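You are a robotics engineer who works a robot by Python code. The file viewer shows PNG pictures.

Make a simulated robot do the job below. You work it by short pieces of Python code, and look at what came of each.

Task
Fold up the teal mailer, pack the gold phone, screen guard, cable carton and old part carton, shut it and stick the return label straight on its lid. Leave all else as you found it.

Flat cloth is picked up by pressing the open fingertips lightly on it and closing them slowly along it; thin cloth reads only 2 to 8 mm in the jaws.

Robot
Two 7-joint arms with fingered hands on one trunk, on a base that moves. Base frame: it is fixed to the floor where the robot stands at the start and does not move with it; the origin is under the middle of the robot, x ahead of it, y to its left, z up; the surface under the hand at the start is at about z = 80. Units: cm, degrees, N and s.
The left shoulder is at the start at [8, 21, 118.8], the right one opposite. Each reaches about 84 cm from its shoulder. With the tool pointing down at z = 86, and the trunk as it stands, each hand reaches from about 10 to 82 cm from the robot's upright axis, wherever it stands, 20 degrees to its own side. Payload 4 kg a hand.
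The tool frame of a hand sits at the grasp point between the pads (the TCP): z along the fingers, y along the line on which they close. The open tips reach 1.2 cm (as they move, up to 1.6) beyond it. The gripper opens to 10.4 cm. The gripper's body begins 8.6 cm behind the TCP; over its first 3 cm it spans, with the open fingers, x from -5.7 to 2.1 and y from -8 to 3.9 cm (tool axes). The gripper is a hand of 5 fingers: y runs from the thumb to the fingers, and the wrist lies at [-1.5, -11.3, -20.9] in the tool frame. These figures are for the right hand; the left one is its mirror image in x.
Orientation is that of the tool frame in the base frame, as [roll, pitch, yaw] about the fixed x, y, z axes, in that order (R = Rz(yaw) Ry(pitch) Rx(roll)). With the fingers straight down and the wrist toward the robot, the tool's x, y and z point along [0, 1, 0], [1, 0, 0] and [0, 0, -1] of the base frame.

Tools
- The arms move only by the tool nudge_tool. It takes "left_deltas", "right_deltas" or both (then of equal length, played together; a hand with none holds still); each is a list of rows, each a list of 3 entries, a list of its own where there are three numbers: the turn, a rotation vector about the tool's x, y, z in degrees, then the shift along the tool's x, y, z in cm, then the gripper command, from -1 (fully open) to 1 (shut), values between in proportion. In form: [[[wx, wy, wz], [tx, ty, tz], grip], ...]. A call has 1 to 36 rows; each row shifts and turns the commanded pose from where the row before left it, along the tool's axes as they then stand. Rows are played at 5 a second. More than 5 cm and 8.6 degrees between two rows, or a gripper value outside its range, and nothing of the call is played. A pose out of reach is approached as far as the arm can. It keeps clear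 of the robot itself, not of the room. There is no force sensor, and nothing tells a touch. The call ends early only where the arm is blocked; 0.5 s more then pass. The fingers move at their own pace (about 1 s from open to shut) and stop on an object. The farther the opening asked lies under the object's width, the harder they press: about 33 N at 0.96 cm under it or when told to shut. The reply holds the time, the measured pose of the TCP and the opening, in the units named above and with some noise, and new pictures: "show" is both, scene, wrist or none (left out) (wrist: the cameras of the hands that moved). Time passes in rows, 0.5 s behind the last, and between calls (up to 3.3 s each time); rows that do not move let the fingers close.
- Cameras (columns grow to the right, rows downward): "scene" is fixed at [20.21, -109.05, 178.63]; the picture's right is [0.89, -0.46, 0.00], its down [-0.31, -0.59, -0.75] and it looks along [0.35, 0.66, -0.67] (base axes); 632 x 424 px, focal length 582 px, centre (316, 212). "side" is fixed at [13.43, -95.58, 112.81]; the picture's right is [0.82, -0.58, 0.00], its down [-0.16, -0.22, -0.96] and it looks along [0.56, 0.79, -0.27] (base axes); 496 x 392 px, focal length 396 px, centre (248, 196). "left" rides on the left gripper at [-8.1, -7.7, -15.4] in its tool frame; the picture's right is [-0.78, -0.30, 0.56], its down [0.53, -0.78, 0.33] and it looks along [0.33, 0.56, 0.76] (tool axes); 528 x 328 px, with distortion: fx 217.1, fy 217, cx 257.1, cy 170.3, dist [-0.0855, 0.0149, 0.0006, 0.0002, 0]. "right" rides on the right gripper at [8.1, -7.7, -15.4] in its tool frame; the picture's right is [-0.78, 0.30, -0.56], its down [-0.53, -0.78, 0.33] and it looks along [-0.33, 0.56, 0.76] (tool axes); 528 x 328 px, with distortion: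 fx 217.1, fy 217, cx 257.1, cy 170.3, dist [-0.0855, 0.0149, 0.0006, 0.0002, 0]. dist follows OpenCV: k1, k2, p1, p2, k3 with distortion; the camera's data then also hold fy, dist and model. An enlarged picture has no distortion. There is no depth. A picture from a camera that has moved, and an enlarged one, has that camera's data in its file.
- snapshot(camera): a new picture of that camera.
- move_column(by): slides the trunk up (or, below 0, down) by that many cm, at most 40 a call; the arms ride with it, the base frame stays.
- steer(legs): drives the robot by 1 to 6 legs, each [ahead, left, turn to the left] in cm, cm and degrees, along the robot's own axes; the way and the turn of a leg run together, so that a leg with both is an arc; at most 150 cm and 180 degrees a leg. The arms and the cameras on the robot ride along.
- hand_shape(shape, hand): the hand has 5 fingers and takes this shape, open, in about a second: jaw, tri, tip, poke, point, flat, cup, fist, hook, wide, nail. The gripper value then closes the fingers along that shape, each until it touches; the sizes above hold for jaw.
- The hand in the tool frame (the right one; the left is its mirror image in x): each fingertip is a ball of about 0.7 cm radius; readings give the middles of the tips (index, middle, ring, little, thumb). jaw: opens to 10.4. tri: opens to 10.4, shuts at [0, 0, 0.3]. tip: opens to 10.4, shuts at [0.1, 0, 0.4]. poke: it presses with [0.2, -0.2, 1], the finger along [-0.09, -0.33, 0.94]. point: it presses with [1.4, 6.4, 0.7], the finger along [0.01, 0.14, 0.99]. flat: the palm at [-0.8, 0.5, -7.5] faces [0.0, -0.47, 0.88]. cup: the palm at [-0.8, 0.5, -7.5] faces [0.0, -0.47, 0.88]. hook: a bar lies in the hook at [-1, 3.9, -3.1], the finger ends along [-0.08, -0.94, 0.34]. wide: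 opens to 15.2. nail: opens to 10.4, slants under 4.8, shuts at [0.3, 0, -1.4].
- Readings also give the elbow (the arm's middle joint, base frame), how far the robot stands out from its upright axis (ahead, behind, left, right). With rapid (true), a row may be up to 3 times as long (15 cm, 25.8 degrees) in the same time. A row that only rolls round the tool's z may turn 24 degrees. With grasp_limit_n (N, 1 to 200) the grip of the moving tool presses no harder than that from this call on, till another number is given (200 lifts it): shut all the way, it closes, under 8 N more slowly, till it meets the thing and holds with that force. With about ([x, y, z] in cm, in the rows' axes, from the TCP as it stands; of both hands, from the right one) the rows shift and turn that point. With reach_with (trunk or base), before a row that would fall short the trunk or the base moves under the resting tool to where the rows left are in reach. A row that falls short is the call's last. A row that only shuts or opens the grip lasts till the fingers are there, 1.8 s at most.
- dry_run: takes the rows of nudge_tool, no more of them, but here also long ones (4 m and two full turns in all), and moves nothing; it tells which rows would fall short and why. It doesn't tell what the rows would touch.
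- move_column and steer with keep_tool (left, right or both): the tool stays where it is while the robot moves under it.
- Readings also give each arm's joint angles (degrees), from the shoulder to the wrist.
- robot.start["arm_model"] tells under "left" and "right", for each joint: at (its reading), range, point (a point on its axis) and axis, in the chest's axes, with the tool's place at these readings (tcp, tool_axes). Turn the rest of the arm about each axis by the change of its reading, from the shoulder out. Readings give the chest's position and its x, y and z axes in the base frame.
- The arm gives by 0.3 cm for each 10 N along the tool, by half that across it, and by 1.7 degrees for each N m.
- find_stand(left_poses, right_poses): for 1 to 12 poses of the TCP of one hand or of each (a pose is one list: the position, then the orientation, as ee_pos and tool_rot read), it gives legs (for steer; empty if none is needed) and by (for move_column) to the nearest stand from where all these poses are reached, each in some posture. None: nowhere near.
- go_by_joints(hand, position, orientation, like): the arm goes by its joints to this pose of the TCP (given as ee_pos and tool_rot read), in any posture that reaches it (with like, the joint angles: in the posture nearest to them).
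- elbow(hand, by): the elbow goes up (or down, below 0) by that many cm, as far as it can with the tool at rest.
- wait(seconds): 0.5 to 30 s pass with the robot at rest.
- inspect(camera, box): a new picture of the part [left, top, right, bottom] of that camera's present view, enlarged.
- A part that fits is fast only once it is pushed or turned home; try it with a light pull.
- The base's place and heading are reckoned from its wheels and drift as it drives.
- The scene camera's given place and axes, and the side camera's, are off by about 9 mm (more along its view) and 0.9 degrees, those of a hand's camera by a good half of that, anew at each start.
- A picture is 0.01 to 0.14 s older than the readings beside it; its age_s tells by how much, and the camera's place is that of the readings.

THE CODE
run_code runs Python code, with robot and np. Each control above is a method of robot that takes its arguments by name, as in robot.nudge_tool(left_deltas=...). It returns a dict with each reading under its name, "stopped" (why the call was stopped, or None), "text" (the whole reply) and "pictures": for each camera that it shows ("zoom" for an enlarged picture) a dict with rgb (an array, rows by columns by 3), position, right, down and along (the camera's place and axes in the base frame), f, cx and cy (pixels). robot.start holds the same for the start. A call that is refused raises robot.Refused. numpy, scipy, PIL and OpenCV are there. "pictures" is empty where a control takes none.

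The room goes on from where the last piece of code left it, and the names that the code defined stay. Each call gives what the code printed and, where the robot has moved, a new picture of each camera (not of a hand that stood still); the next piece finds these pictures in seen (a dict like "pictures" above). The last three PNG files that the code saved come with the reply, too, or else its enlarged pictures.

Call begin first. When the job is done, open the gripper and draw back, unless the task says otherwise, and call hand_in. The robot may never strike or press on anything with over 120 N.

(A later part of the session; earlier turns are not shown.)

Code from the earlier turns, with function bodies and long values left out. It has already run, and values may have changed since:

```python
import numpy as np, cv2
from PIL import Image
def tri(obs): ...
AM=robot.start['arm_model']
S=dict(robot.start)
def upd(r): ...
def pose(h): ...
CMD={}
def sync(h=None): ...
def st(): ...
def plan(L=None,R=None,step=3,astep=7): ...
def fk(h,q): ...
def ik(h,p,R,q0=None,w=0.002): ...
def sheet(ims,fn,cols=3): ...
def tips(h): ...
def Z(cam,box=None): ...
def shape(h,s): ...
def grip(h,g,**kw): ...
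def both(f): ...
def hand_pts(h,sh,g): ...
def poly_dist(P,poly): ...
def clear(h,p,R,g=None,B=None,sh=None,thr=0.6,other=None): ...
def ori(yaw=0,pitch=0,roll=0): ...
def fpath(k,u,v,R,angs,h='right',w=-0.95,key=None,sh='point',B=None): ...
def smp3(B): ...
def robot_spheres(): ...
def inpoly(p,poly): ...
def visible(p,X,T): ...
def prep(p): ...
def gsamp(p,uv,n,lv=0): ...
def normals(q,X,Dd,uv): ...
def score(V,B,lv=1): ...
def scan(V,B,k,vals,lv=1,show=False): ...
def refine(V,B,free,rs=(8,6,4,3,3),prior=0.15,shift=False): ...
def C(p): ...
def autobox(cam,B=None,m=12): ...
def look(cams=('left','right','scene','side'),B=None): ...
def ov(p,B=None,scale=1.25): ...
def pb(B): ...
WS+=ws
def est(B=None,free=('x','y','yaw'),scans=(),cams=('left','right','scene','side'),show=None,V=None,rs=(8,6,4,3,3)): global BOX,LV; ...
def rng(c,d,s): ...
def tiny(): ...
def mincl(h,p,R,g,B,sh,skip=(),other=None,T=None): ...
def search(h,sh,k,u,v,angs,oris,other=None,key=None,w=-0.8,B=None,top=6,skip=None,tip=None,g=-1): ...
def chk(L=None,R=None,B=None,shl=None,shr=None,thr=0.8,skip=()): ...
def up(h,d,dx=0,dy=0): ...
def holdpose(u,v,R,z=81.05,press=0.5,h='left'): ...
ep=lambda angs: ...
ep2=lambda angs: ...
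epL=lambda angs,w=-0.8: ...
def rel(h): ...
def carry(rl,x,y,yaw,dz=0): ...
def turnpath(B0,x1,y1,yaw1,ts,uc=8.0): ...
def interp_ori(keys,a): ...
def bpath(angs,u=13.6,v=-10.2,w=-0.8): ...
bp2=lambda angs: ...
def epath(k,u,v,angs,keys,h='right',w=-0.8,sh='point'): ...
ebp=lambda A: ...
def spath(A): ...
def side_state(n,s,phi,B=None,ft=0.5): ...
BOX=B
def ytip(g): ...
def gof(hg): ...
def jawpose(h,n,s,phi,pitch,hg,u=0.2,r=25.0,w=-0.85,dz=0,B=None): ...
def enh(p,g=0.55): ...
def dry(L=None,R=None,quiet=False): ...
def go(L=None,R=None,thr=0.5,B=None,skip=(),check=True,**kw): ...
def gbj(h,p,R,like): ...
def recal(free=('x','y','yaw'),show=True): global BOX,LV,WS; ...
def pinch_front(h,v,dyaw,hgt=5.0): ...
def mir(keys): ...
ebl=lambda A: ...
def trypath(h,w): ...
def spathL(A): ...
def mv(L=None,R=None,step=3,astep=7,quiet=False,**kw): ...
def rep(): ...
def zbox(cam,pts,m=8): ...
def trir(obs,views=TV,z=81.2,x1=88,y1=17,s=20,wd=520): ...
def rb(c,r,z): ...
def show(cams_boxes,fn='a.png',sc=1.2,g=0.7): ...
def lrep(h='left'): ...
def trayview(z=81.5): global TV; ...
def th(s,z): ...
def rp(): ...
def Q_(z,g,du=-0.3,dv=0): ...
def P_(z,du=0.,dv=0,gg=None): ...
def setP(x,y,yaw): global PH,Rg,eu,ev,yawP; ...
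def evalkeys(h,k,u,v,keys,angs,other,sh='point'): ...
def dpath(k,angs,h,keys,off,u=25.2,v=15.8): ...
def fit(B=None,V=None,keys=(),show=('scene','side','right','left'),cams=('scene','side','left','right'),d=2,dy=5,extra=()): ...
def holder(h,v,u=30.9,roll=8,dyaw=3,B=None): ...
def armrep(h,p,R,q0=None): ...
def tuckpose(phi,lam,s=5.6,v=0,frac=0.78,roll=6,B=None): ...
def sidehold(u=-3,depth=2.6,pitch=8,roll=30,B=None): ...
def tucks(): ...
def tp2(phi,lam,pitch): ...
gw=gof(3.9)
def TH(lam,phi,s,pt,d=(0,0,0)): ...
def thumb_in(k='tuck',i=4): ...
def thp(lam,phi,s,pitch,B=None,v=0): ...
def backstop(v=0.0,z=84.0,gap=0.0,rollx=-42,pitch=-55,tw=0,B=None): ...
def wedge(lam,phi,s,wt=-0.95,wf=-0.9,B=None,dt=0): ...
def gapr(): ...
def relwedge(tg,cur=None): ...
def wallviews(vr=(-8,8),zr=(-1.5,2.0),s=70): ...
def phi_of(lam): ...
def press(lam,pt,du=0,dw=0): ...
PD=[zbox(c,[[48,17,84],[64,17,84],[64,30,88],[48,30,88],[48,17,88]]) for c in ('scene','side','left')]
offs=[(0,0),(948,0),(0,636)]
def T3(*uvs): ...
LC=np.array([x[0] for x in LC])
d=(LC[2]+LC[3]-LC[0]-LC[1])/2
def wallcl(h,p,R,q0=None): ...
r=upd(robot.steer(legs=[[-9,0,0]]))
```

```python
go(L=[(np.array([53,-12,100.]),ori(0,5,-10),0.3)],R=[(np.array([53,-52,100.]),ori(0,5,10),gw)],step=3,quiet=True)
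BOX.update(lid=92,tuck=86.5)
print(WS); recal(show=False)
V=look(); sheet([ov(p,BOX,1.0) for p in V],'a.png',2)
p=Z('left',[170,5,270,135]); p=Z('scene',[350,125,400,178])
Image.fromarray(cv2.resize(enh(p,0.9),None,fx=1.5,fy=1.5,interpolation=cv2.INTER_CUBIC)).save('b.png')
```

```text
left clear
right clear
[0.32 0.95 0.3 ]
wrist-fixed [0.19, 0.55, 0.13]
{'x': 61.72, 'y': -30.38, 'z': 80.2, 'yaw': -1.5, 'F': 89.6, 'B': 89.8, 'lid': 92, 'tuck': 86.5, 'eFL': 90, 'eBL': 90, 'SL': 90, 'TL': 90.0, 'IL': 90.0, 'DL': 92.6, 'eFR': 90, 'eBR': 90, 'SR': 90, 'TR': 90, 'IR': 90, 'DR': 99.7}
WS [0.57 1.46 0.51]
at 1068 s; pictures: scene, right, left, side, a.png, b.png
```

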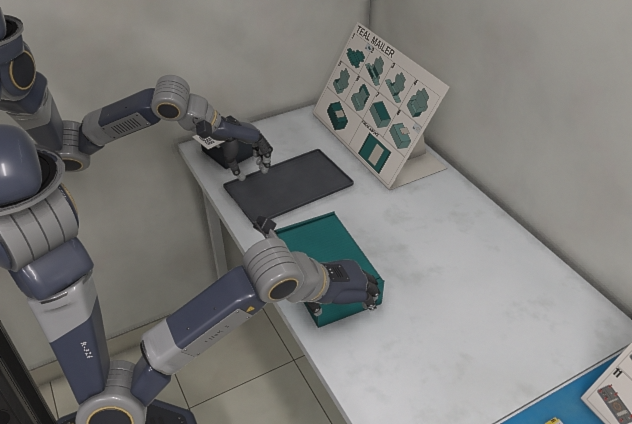

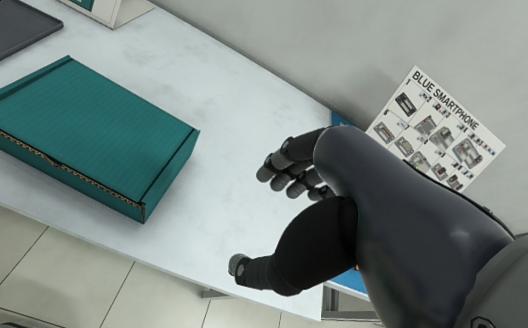

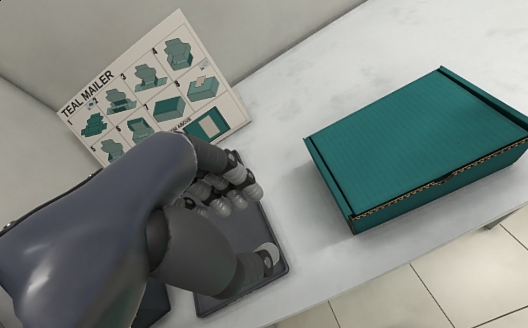

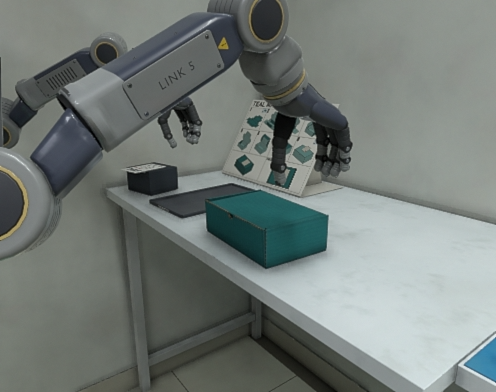

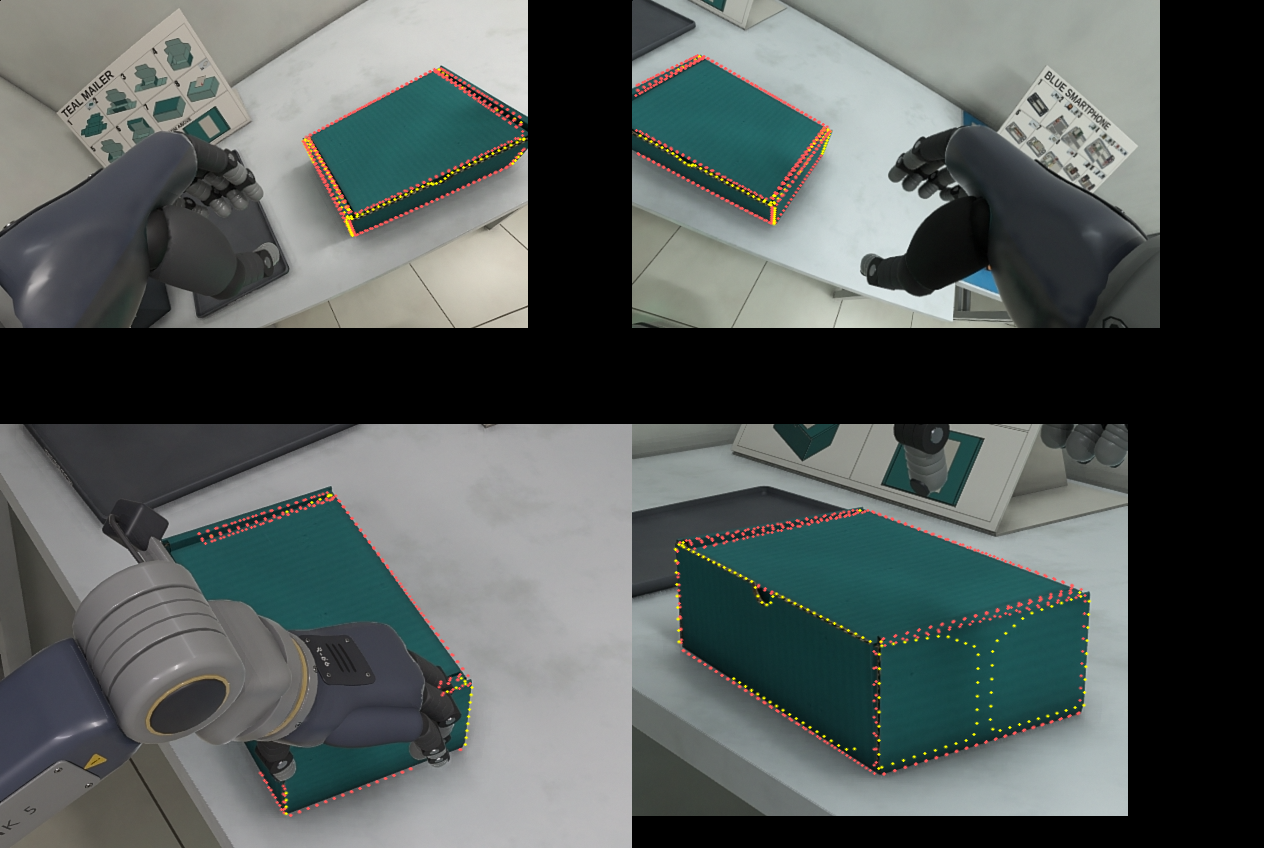

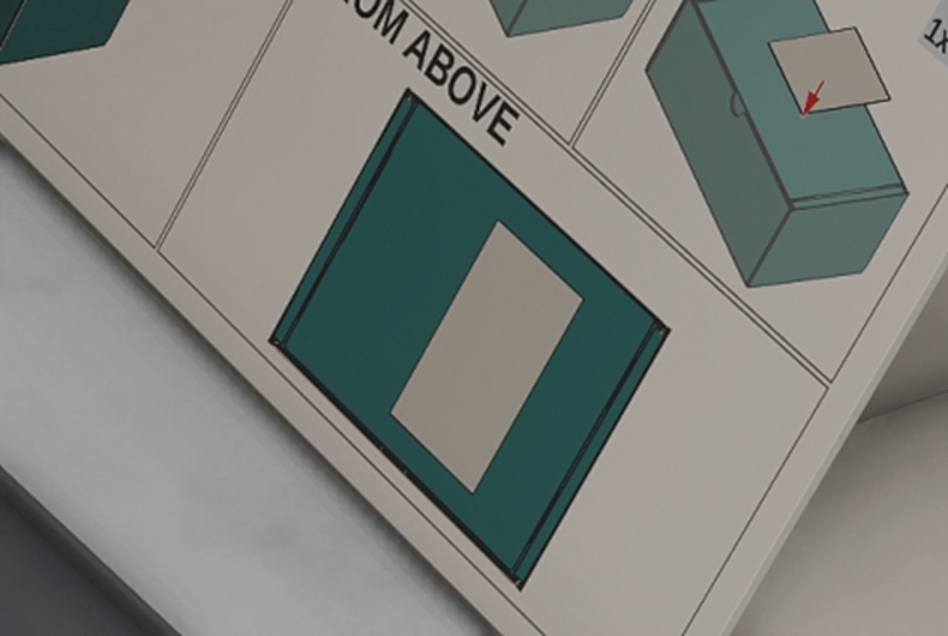

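```python
go(R=[(np.array([50,-62,104.]),ori(10,5,15),gw)],step=3,quiet=True)
shape('left','tri'); gl=gof(1.7)
NE=(LC[0]+LC[1])/2+[0.05,0.3,0]; yl=16.3; dl=np.array([np.cos(np.radians(yl)),np.sin(np.radians(yl)),0])
Rl=ori(yl,72,0)
w=[(np.array([46,6,101.]),ori(8,15,0),gl),(np.array([43,16,96.]),ori(14,45,0),gl),(NE-5*dl+[0,0,0.3],Rl,gl)]
q=np.array(S['left_joint angles'])
for x in plan(L=w,step=5,astep=10)['left']:
    q,e=ik('left',x[0],x[1],q); pts=fk('left',q)[2]
    print(q.round(0),round(e,2),'maxy',pts[:,1].max().round(1),'elb',pts[3].round(0))
print(trypath('left',w+[(NE+1.2*dl,Rl,gl)])); tiny()
```

```text
right clear
[ 67.  25. -80. 118.  13. -76.  29.] 0.0 maxy 8.5 elb [ 15.   9. 103.]
[ 85.  25. -92. 122.  13. -73.  24.] 0.0 maxy 9.0 elb [ 11.   9. 104.]
[ 102.   30. -102.  126.   16.  -67.   23.] 0.0 maxy 10.9 elb [  7.  11. 105.]
[ 107.   50. -111.  127.   17.  -55.   39.] 0.0 maxy 18.3 elb [  3.  18. 112.]
[ 107.   68. -126.  125.   -9.  -40.   75.] 0.0 maxy 22.9 elb [  2.  23. 121.]
[ 107.   74. -137.  121.  -42.  -39.  108.] 0.0 maxy 23.8 elb [  2.  24. 124.]
[ 107.   75. -145.  114.  -65.  -45.  130.] 0.0 maxy 24.0 elb [  2.  24. 125.]
[ 107.   72. -147.  106.  -78.  -50.  142.] 1.38 maxy 23.7 elb [  2.  24. 123.]
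[ 107.   61. -147.   91.  -94.  -57.  153.] 1.75 maxy 21.9 elb [  3.  22. 118.]
[ 107.   51. -147.   74. -106.  -68.  163.] 0.38 maxy 19.3 elb [  4.  19. 113.]
[  99.   41. -143.   54. -110.  -81.  172.] 0.0 maxy 16.8 elb [  7.  17. 109.]
every row is in reach
at 1073 s; pictures: scene, right, left, side, a.png
```

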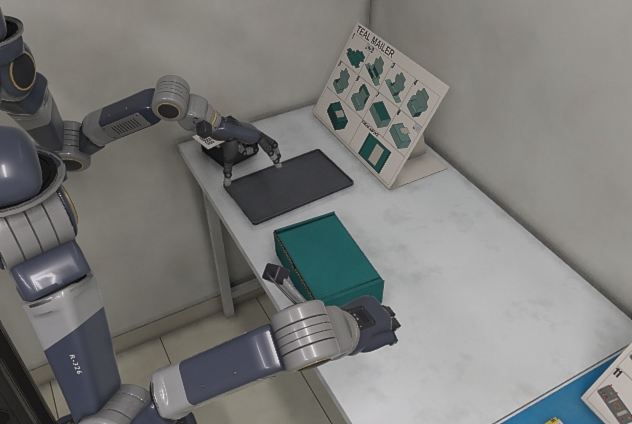

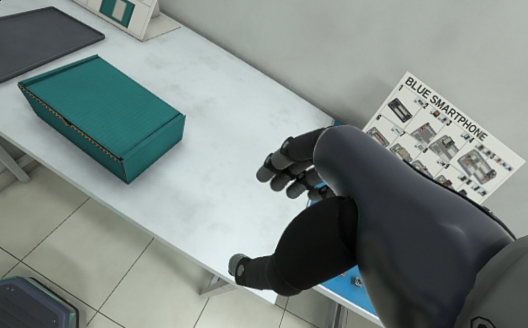

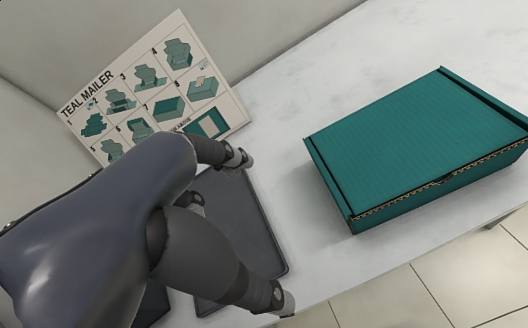

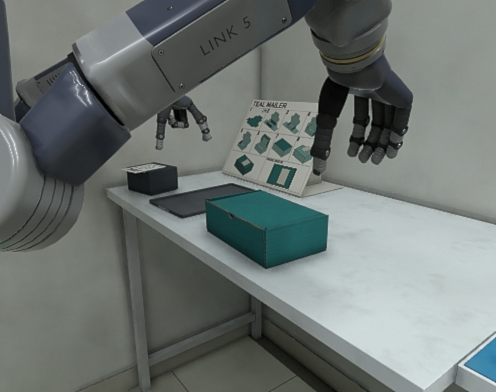

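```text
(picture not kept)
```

```python
Rl=ori(yl,70,0); Ppre=NE-5*dl+[0,0,0.3]; Ppick=NE+1.2*dl
rs_=np.random.RandomState(0); rg=np.array(AM['left']['range']); sols=[]
for k in range(120):
    q0=rs_.uniform(rg[:,0]*0.9,rg[:,1]*0.9); q0[5]=-abs(q0[5]); q,e=ik('left',Ppick,Rl,q0)
    if e<0.02: sols.append(np.r_[q,fk('left',q)[2][3],np.minimum(q-rg[:,0],rg[:,1]-q).min()])
sols=np.array(sols); sols=sols[np.argsort(sols[:,2])]
np.set_printoptions(linewidth=150,suppress=True); print(sols[sols[:,-1]>4].round(0)); tiny()
```

```text
[[  83.   43. -137.   48.   82.   79.   -7.   13.   18.  110.   10.]
 [  98.   30. -112.   48.   42.   64.    1.    8.   12.  105.    9.]
 [  87.    8.  -48.   48.  -23.   61.   26.   10.   -1.  101.   20.]
 [  79.    7.  -38.   48.  -27.   61.   27.   11.   -1.  101.   28.]
 [  78.    7.  -36.   48.  153.  -61. -153.   11.   -1.  101.   11.]
 [  78.    7.  -35.   48.  -27.   61.   27.   11.   -2.  101.   29.]
 [  71.    6.  -26.   48.  150.  -62. -152.   11.   -2.  101.   14.]
 [  66.    6.  -21.   48.  149.  -62. -151.   12.   -2.  101.   15.]
 [  61.    6.  -14.   48.  147.  -62. -151.   12.   -2.  101.   17.]
 [  55.    6.   -6.   48.  -35.   63.   30.   12.   -3.  101.   46.]
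 [  53.    6.   -4.   48.  -35.   63.   30.   12.   -3.  101.   46.]
 [  51.    6.   -2.   48.  -36.   63.   30.   12.   -3.  101.   46.]
 [  40.    6.   12.   48.  -39.   64.   31.   13.   -3.  101.   46.]
 [  34.    6.   20.   48.  139.  -64. -148.   13.   -3.  101.   24.]
 [  33.    6.   21.   48.  -41.   64.   32.   13.   -4.  101.   46.]
 [  33.    6.   21.   48.  -41.   64.   32.   13.   -4.  101.   46.]
 [  31.    6.   23.   48.  139.  -64. -148.   13.   -4.  101.   24.]
 [  31.    6.   23.   48.  -41.   64.   32.   13.   -4.  101.   46.]
 [  30.    6.   24.   48.  138.  -64. -148.   13.   -4.  101.   24.]
 [  25.    7.   31.   48.  -43.   65.   33.   14.   -4.  101.   46.]
 [  25.    7.   31.   48.  136.  -65. -147.   14.   -4.  101.   25.]
 [  19.    7.   38.   48.  134.  -65. -147.   14.   -4.  101.   25.]
 [  14.    8.   45.   48.  -48.   66.   34.   15.   -4.  101.   46.]
 [  10.    8.   52.   48.  130.  -67. -145.   15.   -5.  101.   27.]
 [   4.   10.   62.   48.  -55.   68.   36.   16.   -5.  101.   46.]
 [ -84.  -33.   63.   48.   49.   66.   -2.    8.   13.  106.   23.]
 [ -83.  -32.   64.   48.   48.   66.   -1.    8.   13.  106.   24.]
 [  -0.   11.   70.   48.  121.  -70. -143.   17.   -6.  101.   29.]
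 [  -1.   12.   72.   48.  -61.   70.   37.   17.   -6.  101.   45.]
 [ -79.  -27.   73.   48.   33.   62.    4.    7.   10.  104.   28.]
 [  -2.   13.   74.   48.  118.  -71. -142.   18.   -6.  101.   30.]
 [  -4.   14.   80.   48.  114.  -72. -142.   19.   -6.  101.   30.]
 [  -4.   14.   80.   48.  114.  -72. -142.   19.   -6.  101.   30.]
 [  -4.   15.   83.   48.  -69.   73.   39.   19.   -6.  102.   42.]
 [  -5.   17.   86.   48.  108.  -74. -141.   20.   -6.  102.   31.]
 [  -5.   18.   89.   48.  105.  -76. -140.   21.   -6.  102.   32.]
 [  -5.   19.   91.   48.  103.  -76. -140.   21.   -6.  102.   32.]
 [  -4.   23.   99.   48.   95.  -80. -140.   23.   -6.  103.   32.]
 [  -4.   23.   99.   48.   94.  -80. -140.   24.   -6.  103.   32.]
 [  -4.   24.  101.   48.   92.  -81. -140.   24.   -6.  103.   32.]
 [  -3.   25.  104.   48.   88.  -83. -140.   25.   -6.  104.   32.]
 [  -1.   28.  109.   48.   82.  -86. -140.   26.   -6.  104.   29.]
 [   3.   33.  118.   48.   69.  -91. -141.   29.   -4.  106.   24.]
 [   8.   37.  125.   48.   58.  -95. -143.   31.   -3.  107.   20.]
 [   8.   37.  125.   48.   58.  -96. -143.   31.   -3.  107.   19.]
 [   8.   38.  125.   48.   57.  -96. -143.   31.   -3.  107.   19.]
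 [  15.   43.  136.   48.   41. -101. -148.   33.    1.  109.   11.]
 [ -97.   -7.  137.   48.  155.  -61. -154.   11.   -1.  101.    9.]
 [-100.   -7.  141.   48.  154.  -61. -153.   11.   -1.  101.    6.]]
at 1073 s; pictures: a.png
```

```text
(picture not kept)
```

```python
grip('left',gl)
Pm=np.array([45,0,99.]); Rm=ori(8,68,0)
q,e=ik('left',Pm,Rm,[72,5,-32,85,0,45,10]); print(q.round(0),e)
gbj('left',Pm,Rm,q)
w=[(np.array([42,15,93.]),Rl,gl),(Ppre,Rl,gl)]
q=np.array(S['left_joint angles'])
for x in plan(L=w,step=6,astep=10)['left']:
    q,e=ik('left',x[0],x[1],q); pts=fk('left',q)[2]; print(q.round(0),round(e,2),'maxy',pts[:,1].max().round(1),'elb',pts[3].round(0))
go(L=w,step=2.0,check=False); print(tips('left').round(2))
PD=[zbox(c,[[42,15,84],[64,17,84],[64,30,88],[46,30,91],[42,17,91]]) for c in ('scene','side','left')]
sheet([cv2.resize(enh(p,0.6),None,fx=1.5,fy=1.5,interpolation=cv2.INTER_CUBIC) for p in PD],'a.png',2)
```

```text
[ 36. -35.  -9. 100. -31.  45.  24.] 0.0012188910931404593
Traceback (most recent call last):
  File "code193", line 4, in <module>
    gbj('left',Pm,Rm,q)
    ~~~^^^^^^^^^^^^^^^^
  File "code71", line 16, in gbj
    r=upd(robot.go_by_joints(hand=h,position=list(map(float,p)),orientation=list(map(float,Eof(R))),like=list(map(float,like))));print(r['stopped']);CMD[h]=(np.array(p,float),R);st();sync(h)
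          ~~~~~~~~~~~~~~~~~~^^^^^^^^^^^^^^^^^^^^^^^^^^^^^^^^^^^^^^^^^^^^^^^^^^^^^^^^^^^^^^^^^^^^^^^^^^^^^^^^^^^^^^^^^^^^^^^^^^^
Refused: it found no way there; nothing moved
at 1076 s; pictures: scene, left, side
```

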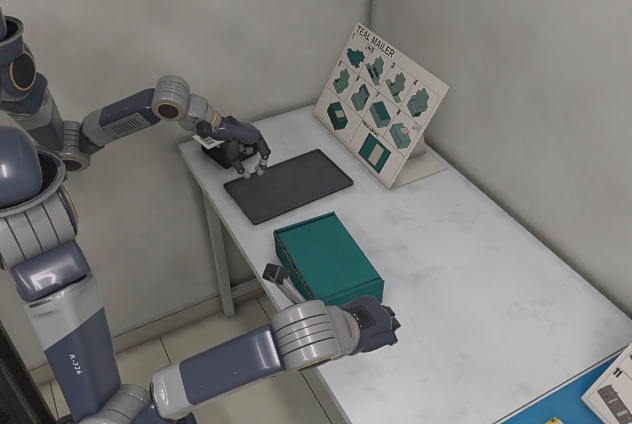

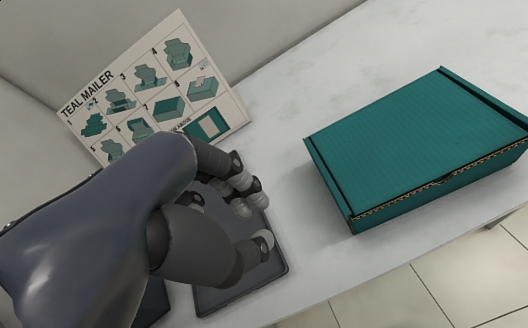

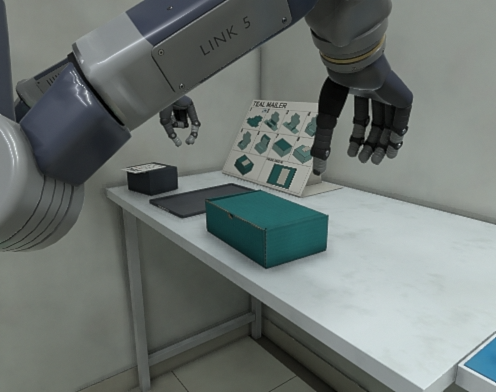

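```python
Pm=np.array([61,4,98.]); Rm=ori(8,68,0)
q,e=ik('left',Pm,Rm,[65,8,-30,70,-10,45,15]); print(q.round(0),e,fk('left',q)[2][3:6].round(0))
gbj('left',Pm,Rm,q)
w=[(np.array([52,9,97.]),Rl,gl),(np.array([45,16,93.]),Rl,gl),(Ppre,Rl,gl)]
q=np.array(S['left_joint angles'])
for x in plan(L=w,step=6,astep=10)['left']:
    q,e=ik('left',x[0],x[1],q); pts=fk('left',q)[2]; print(q.round(0),round(e,2),'maxy',pts[:,1].max().round(1),'elb',pts[3].round(0))
print(trypath('left',w+[(Ppick,Rl,gl)])); tiny()
```

```text
[ 55.  -3. -40.  79. -15.  30.  14.] 0.0004146238251015325 [[  9.  -6. 101.]
 [ 18.  -3. 100.]
 [ 37.   2.  95.]]
None
left tri [61.06  4.07 98.11] [112.   -0.1  98.4] op 1.93 err [0.06 0.07 0.11] [0.1 0.  0.4] q [ 59  -4 -44  79 -15  31  13] elb [  7  -6 101]
right jaw [ 49.89 -61.84 104.01] [174.7 -14.6 101.3] op 6.32 err [-0.11  0.16  0.01] [-0.3 -0.2 -0.1] q [ 76  36 -43  97  61 -89 -19] elb [ 13 -62 106]
[ 57. -11. -31.  83. -27.  36.  21.] 0.0 maxy 4.4 elb [  7. -10. 102.]
[ 57. -17. -22.  85. -32.  43.  25.] 0.0 maxy 5.7 elb [  5. -12. 103.]
[ 56. -17. -11.  81. -38.  51.  33.] 0.0 maxy 9.2 elb [  6. -12. 103.]
[ 57. -14.  -2.  76. -44.  60.  40.] 0.0 maxy 12.7 elb [  7. -12. 102.]
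[ 57.  -9.  -1.  67. -44.  64.  38.] 0.0 maxy 14.7 elb [  8.  -9. 102.]
[ 58.  -3.   1.  57. -44.  68.  36.] 0.0 maxy 16.7 elb [ 10.  -7. 101.]
every row is in reach
at 1080 s; pictures: scene, left, side, a.png
```

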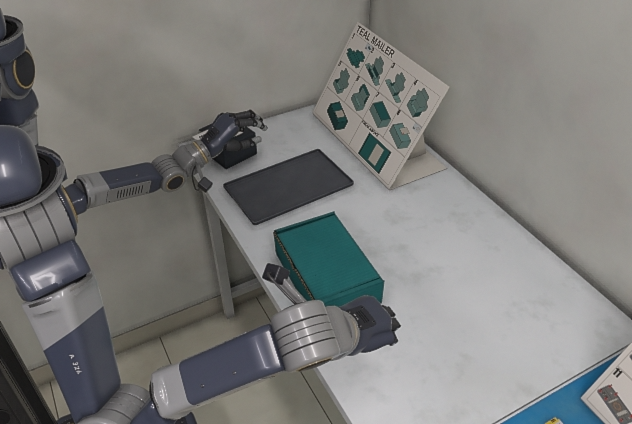

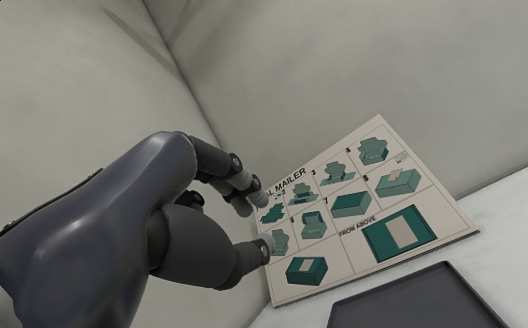

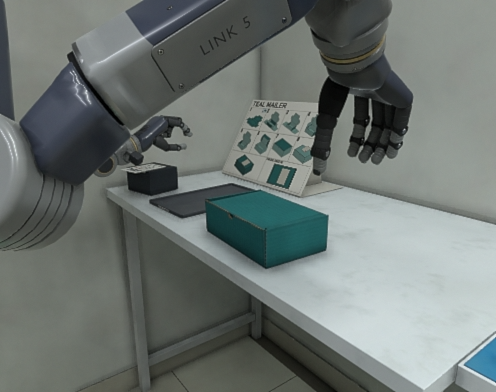

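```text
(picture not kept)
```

```python
w=[(np.array([56,6,91.5]),Rl,gl),(np.array([47,12.5,89.]),Rl,gl),(Ppre,Rl,gl)]
go(L=w,step=1.8,check=False); print(tips('left').round(2))
PD=[zbox(c,[[42,15,84],[64,17,84],[64,30,88],[46,30,91],[42,17,91]]) for c in ('scene','side','left')]
sheet([cv2.resize(enh(p,0.6),None,fx=1.5,fy=1.5,interpolation=cv2.INTER_CUBIC) for p in PD],'a.png',2)
```

```text
left tri [45.7  19.99 87.75] [110.   0. 106.] op 1.93 err [ 0.2   0.02 -0.3 ] [-0.  -0.  -0.3] q [ 57  -3   2  55 -44  69  36] elb [  8  -7 101]
right jaw [ 49.89 -61.81 104.01] [174.7 -14.6 101.3] op 6.32 err [-0.11  0.19  0.01] [-0.3 -0.2 -0.1] q [ 76  36 -43  97  61 -88 -20] elb [ 13 -62 106]
[[46.86 19.46 89.11]
 [46.37 21.09 89.23]
 [39.86 20.91 88.93]
 [38.84 21.74 89.14]
 [45.42 19.95 85.98]]
at 1084 s; pictures: scene, left, side, a.png
```

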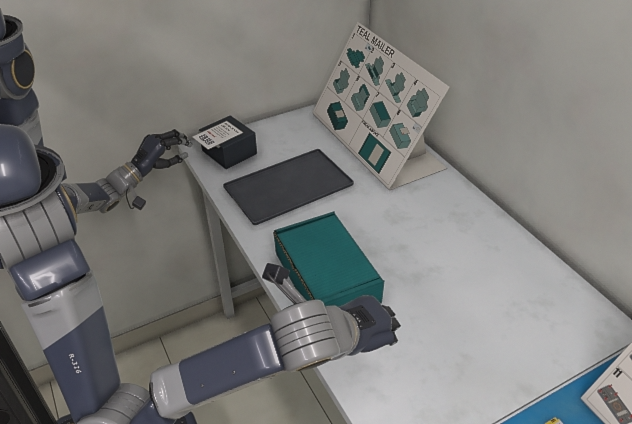

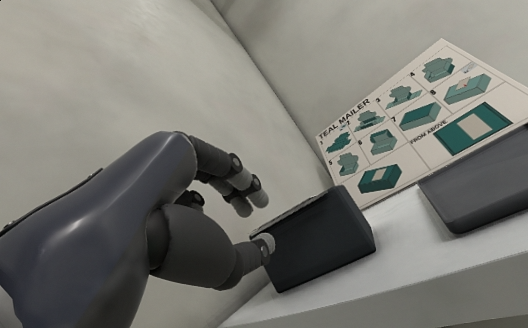

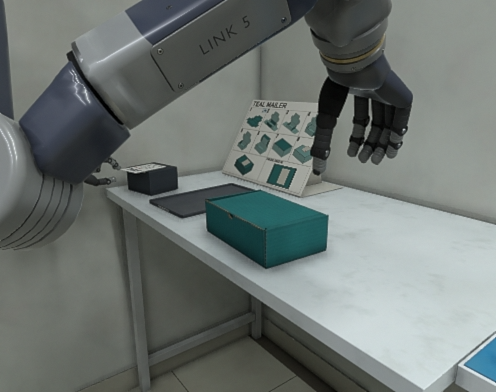

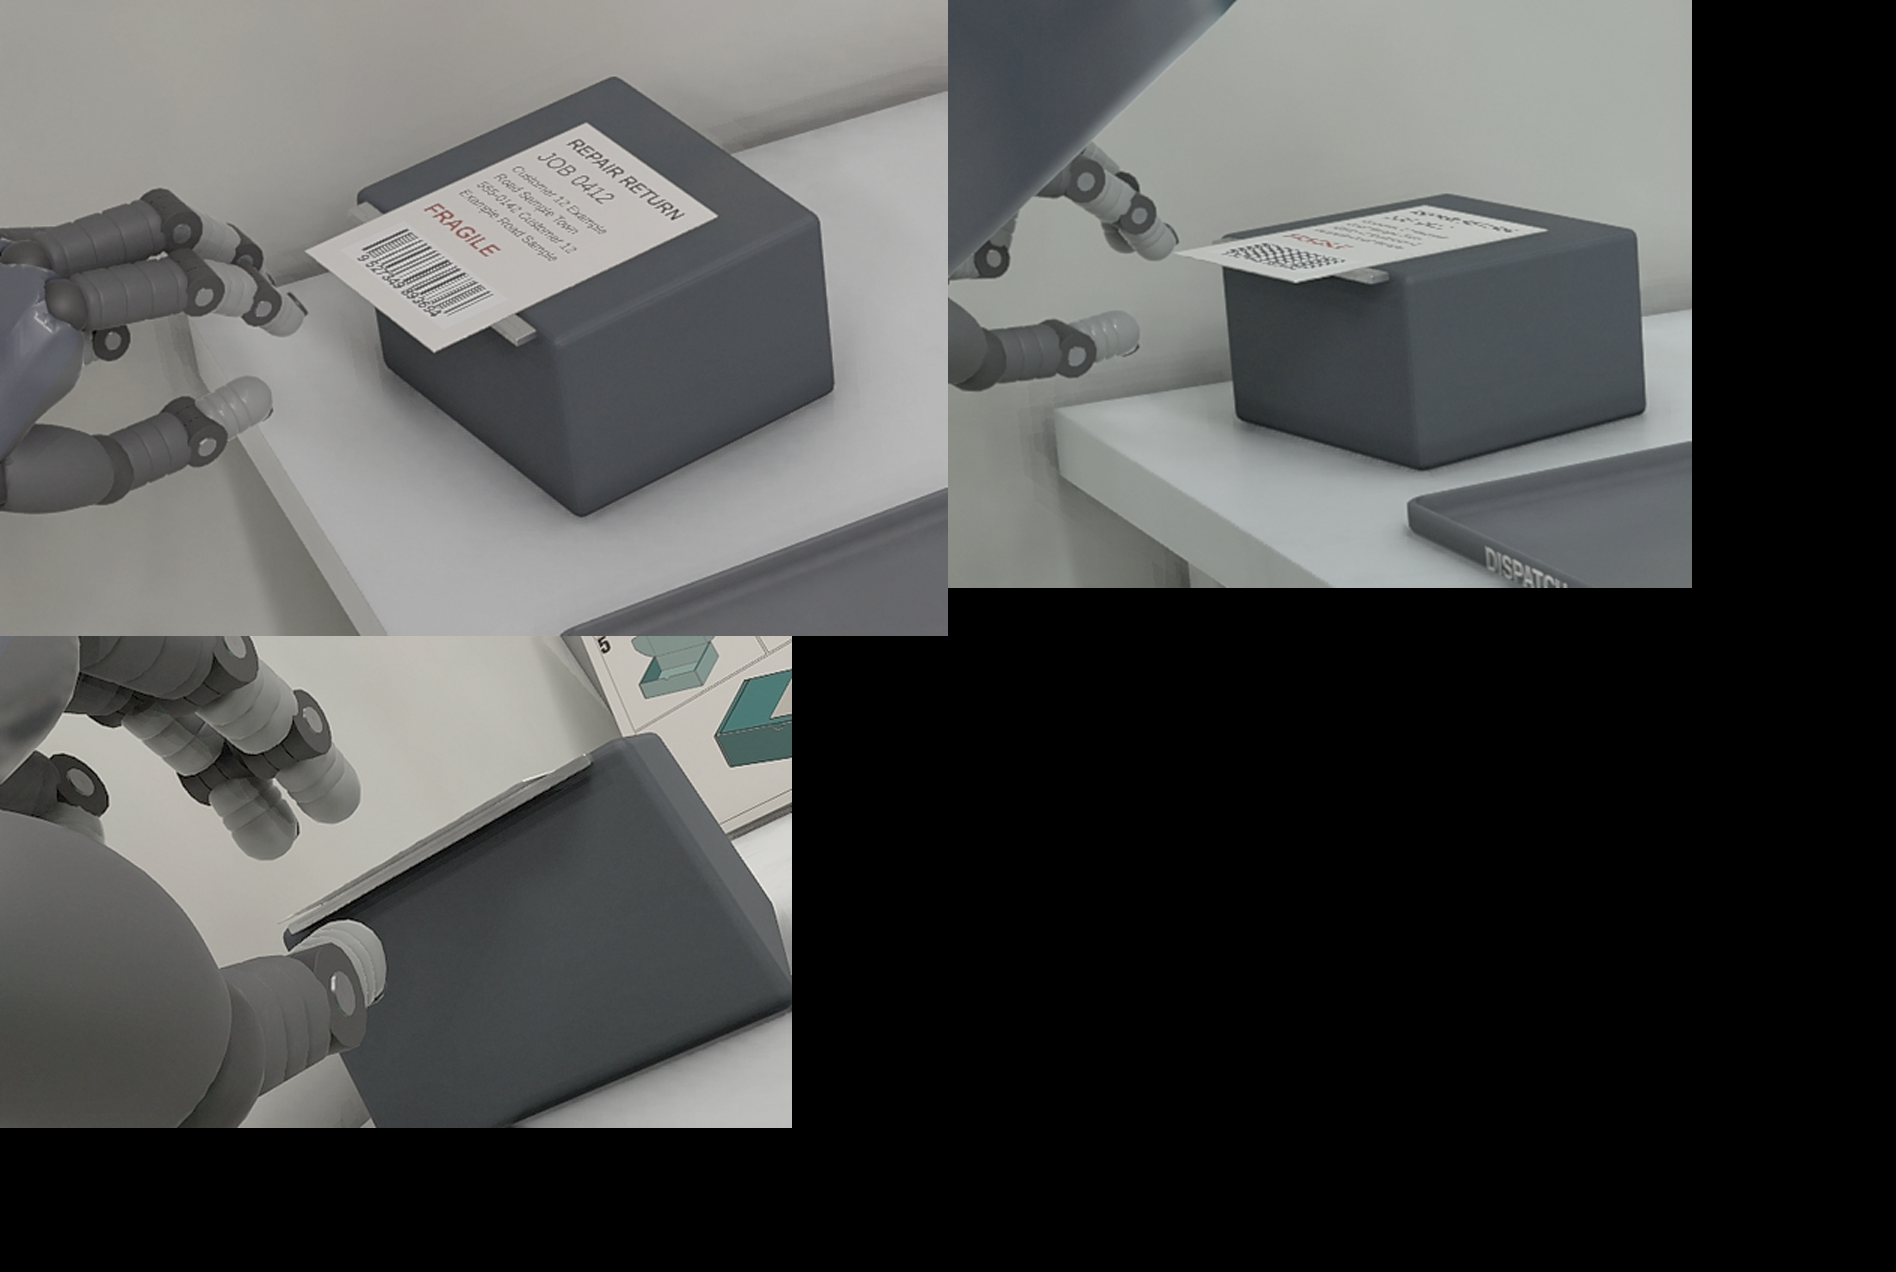

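```python
print('left cam',PD[2]['position'])
th_=T3((247,402),(1117,333),(345,958)); ix_=T3((283,314),(1156,240),(325,788)); print(th_,tips('left')[4],ix_,tips('left')[0])
th2=T3((247,402),(1117,333),None); ix2=T3((283,314),(1156,240),None); print(th2,ix2)
L2=[T3((305,249),(1175,254),None),T3((433,352),(1297,282),None),T3((718,216),(1548,230),None),T3((586,123),(1415,205),None)]
for x in L2: print(x)
print('with left:',T3((305,249),(1175,254),(277,923)),T3((433,352),(1297,282),(527,777)))
print('bar near right',T3((519,343),(1373,278),(588,754)), T3((519,343),(1373,278),None))
tiny()
```

```text
left cam [33.01  7.67 86.42]
(array([45.73, 20.22, 86.08]), [0.24, 0.02, 0.26]) [45.42 19.95 85.98] (array([47.3 , 19.85, 89.35]), [0.2, 0.02, 0.19]) [46.86 19.46 89.11]
(array([45.73, 20.56, 86.05]), [0.09, 0.09]) (array([47.32, 20.19, 89.28]), [0.08, 0.08])
(array([49.65, 26.02, 87.47]), [0.1, 0.1])
(array([51.6 , 18.42, 87.51]), [0.13, 0.13])
(array([62.65, 21.52, 87.53]), [0.07, 0.07])
(array([60.44, 28.98, 87.55]), [0.14, 0.14])
with left: (array([49.64, 25.68, 87.54]), [0.22, 0.01, 0.21]) (array([51.5 , 17.76, 87.64]), [0.36, 0.02, 0.34])
bar near right (array([54.16, 17.27, 87.49]), [0.29, 0.03, 0.32]) (array([54.25, 17.8 , 87.41]), [0.07, 0.07])
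at 1084 s; pictures: a.png
```

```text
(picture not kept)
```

```python
NE=np.array([50.22,21.47,87.42]); yl=15.8; dl=np.array([np.cos(np.radians(yl)),np.sin(np.radians(yl)),0]); Rl=ori(yl,70,0)
oP=pose('left')[0]-CMD['left'][0]
Pk=NE+1.15*dl+[0,0,0.18]
mv(L=[(Pk-2.5*dl-oP,Rl,gl)],step=0.8,quiet=True); oP=pose('left')[0]-CMD['left'][0]; print(oP)
mv(L=[(Pk-oP,Rl,gl)],step=0.5,quiet=True); print(pose('left')[0]-Pk,tips('left')[[0,1,4]].round(2))
lq=[[45,15,84],[58,17,84],[58,28,88],[46,28,91],[45,17,91]]
sheet([enh(zbox(c,lq),0.6) for c in ('scene','side','left')],'a.png',3)
```

```text
[ 0.11 -0.06 -0.16]
[0.08 0.09 0.05] [[52.56 21.32 89.01]
 [52.09 22.96 89.13]
 [51.13 21.84 85.88]]
at 1087 s; pictures: scene, left, side, a.png
```

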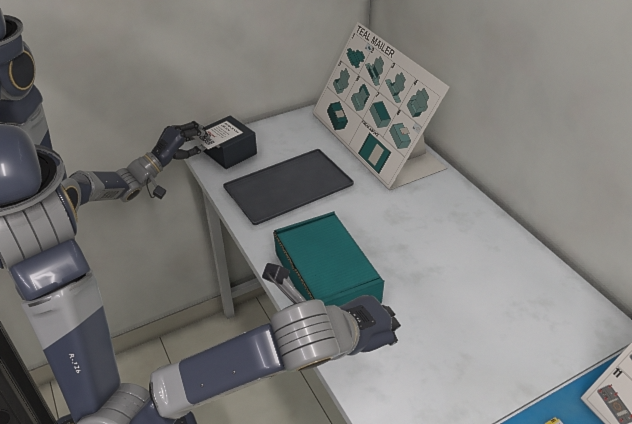

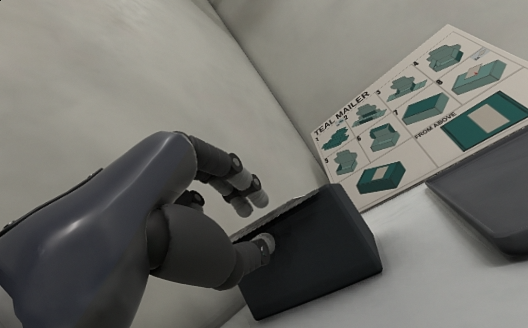

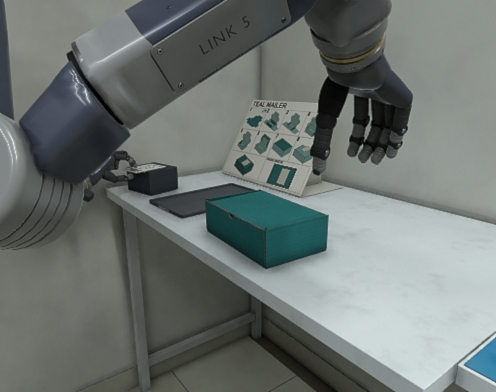

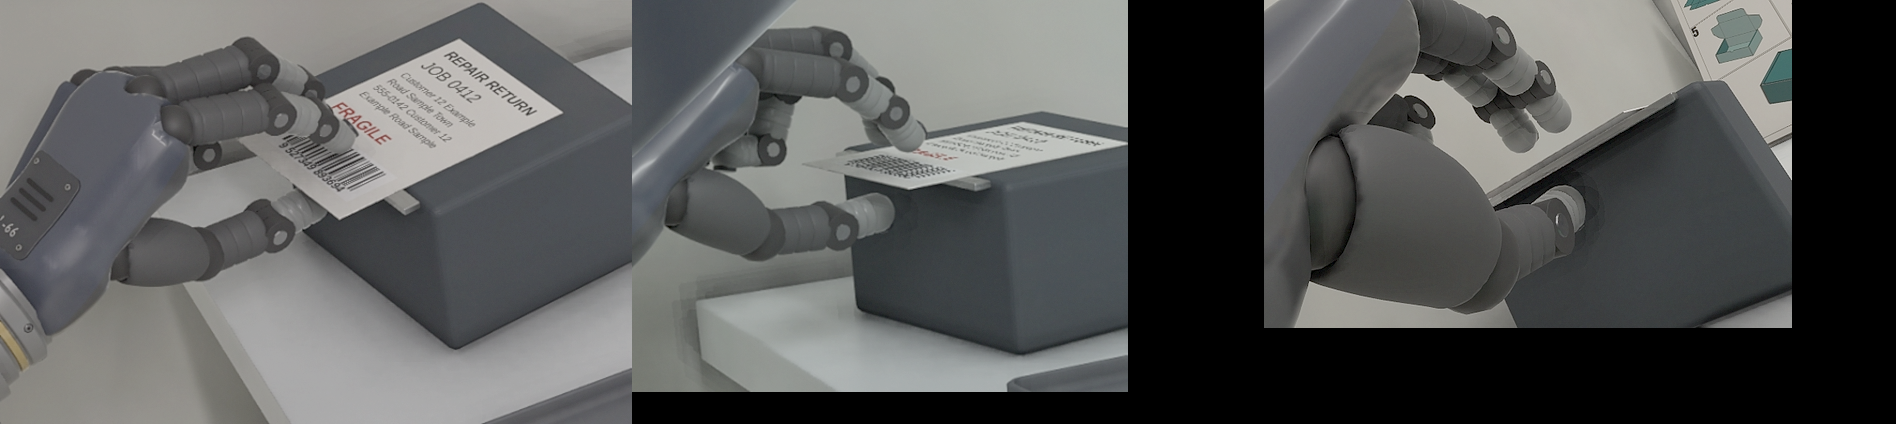

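```python
grip('left',gof(1.1)); grip('left',1,grasp_limit_n=7); upd(robot.wait(seconds=0.5)); rp()
sheet([enh(zbox(c,lq),0.6) for c in ('scene','side','left')],'a.png',3)
```

```text
[ 0.19  0.04 -0.14] [[51.99, 21.26, 88.12], [51.61, 22.96, 88.14], [51.36, 21.86, 86.84]] [[-0.76, 0.6, 0.2], [0.98, 0.65, 0.27], [-0.01, -0.75, 0.21]] op 0.5
at 1090 s; pictures: scene, left, side, a.png
```

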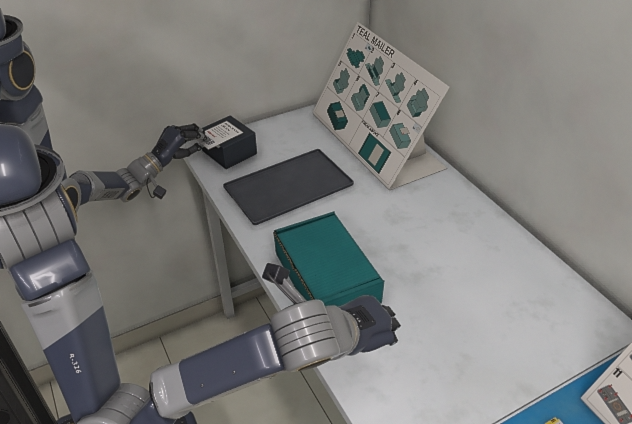

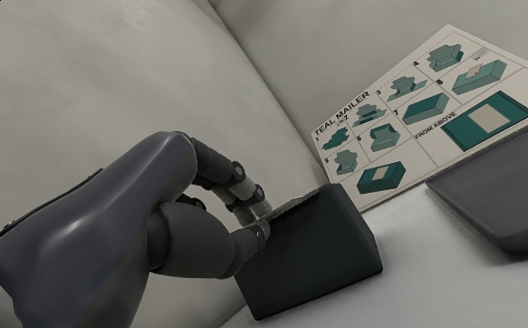

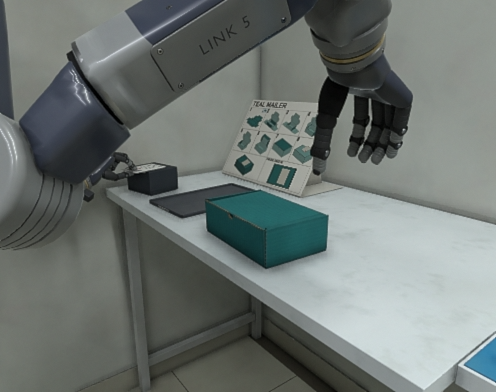

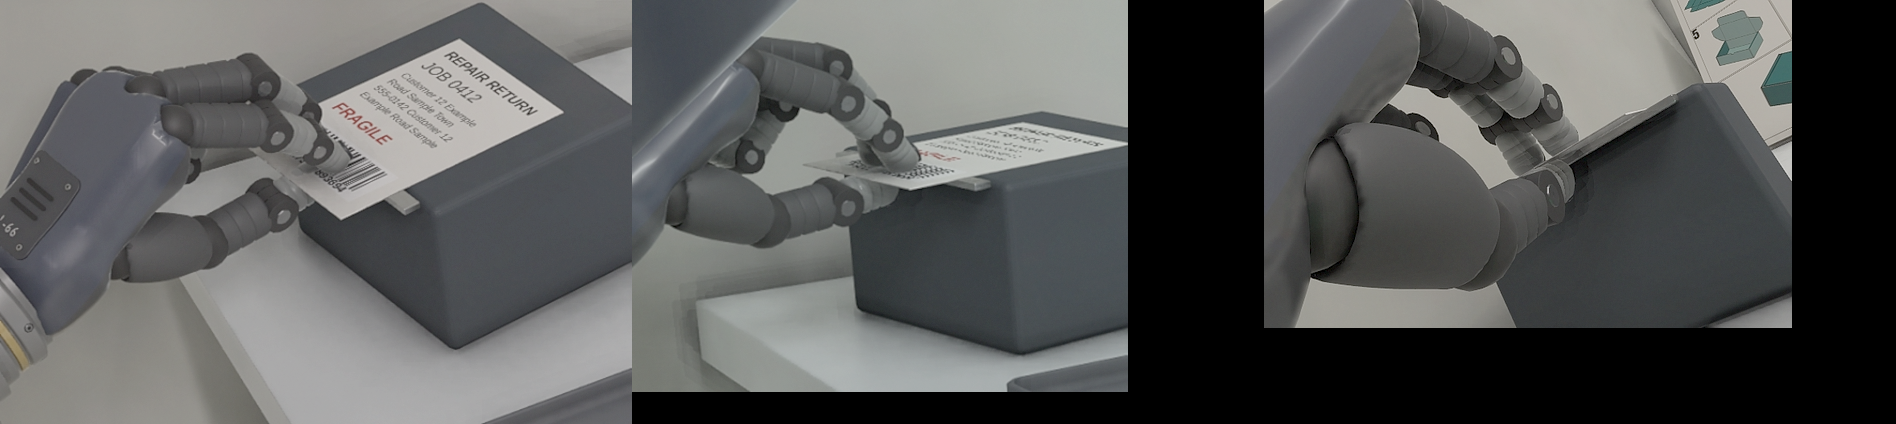

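```python
p0,R0=CMD['left']
mv(L=[(p0+[0,0,0.3],R0,1),(p0+[0,0,1.5]+0.08*dl,R0,1)],step=0.25,quiet=True,grasp_limit_n=12); rp()
sheet([enh(zbox(c,lq+[[63,22,88]]),0.6) for c in ('scene','side','left')],'a.png',3)
```

```text
[ 0.16 -0.03 -0.11] [[52.23, 21.29, 89.61], [51.67, 22.86, 89.57], [51.52, 21.67, 88.4]] [[-0.73, 0.64, 0.4], [0.93, 0.56, 0.3], [-0.18, -0.7, 0.27]] op 0.24
at 1092 s; pictures: scene, left, side, a.png
```

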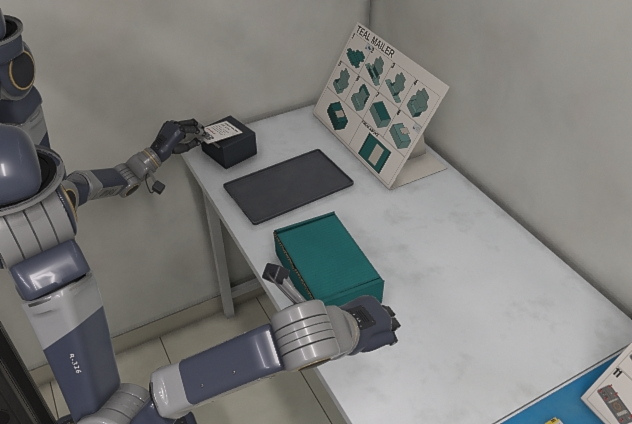

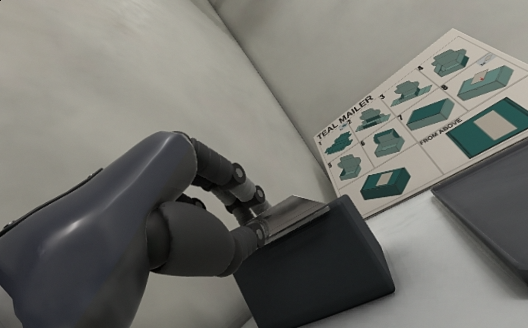

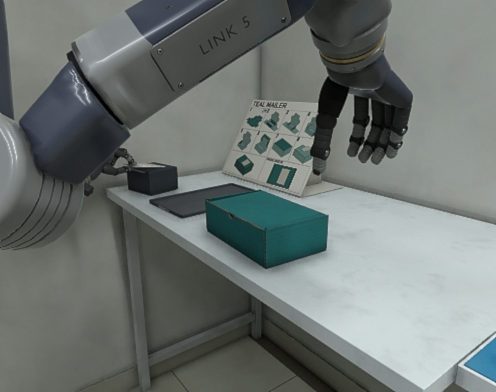

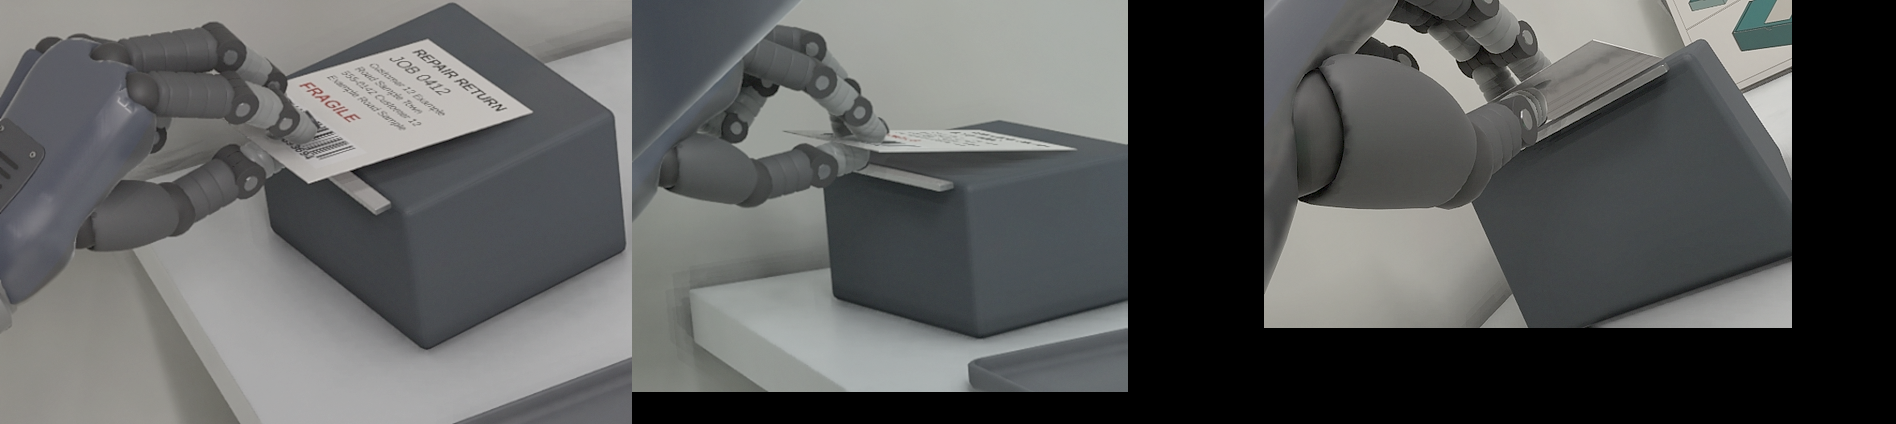

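```python
mv(L=[(p0+[0,0,4.5]+0.3*dl,R0,1),(p0+[0,0,8]+0.3*dl,R0,1)],step=0.5,quiet=True); rp()
lq2=[[46,15,86],[64,17,86],[64,30,97],[46,28,98],[46,17,98]]
PD=[zbox(c,lq2) for c in ('scene','side','left')]
sheet([cv2.resize(enh(p,0.6),None,fx=1.5,fy=1.5,interpolation=cv2.INTER_CUBIC) for p in PD],'a.png',2)
```

```text
[ 0.02  0.07 -0.27] [[52.3, 21.45, 95.95], [51.74, 23.02, 95.91], [51.55, 22.05, 94.98]] [[-0.73, 0.64, 0.4], [0.93, 0.56, 0.3], [0.04, -0.47, 0.21]] op 0.22
at 1095 s; pictures: scene, left, side, a.png
```

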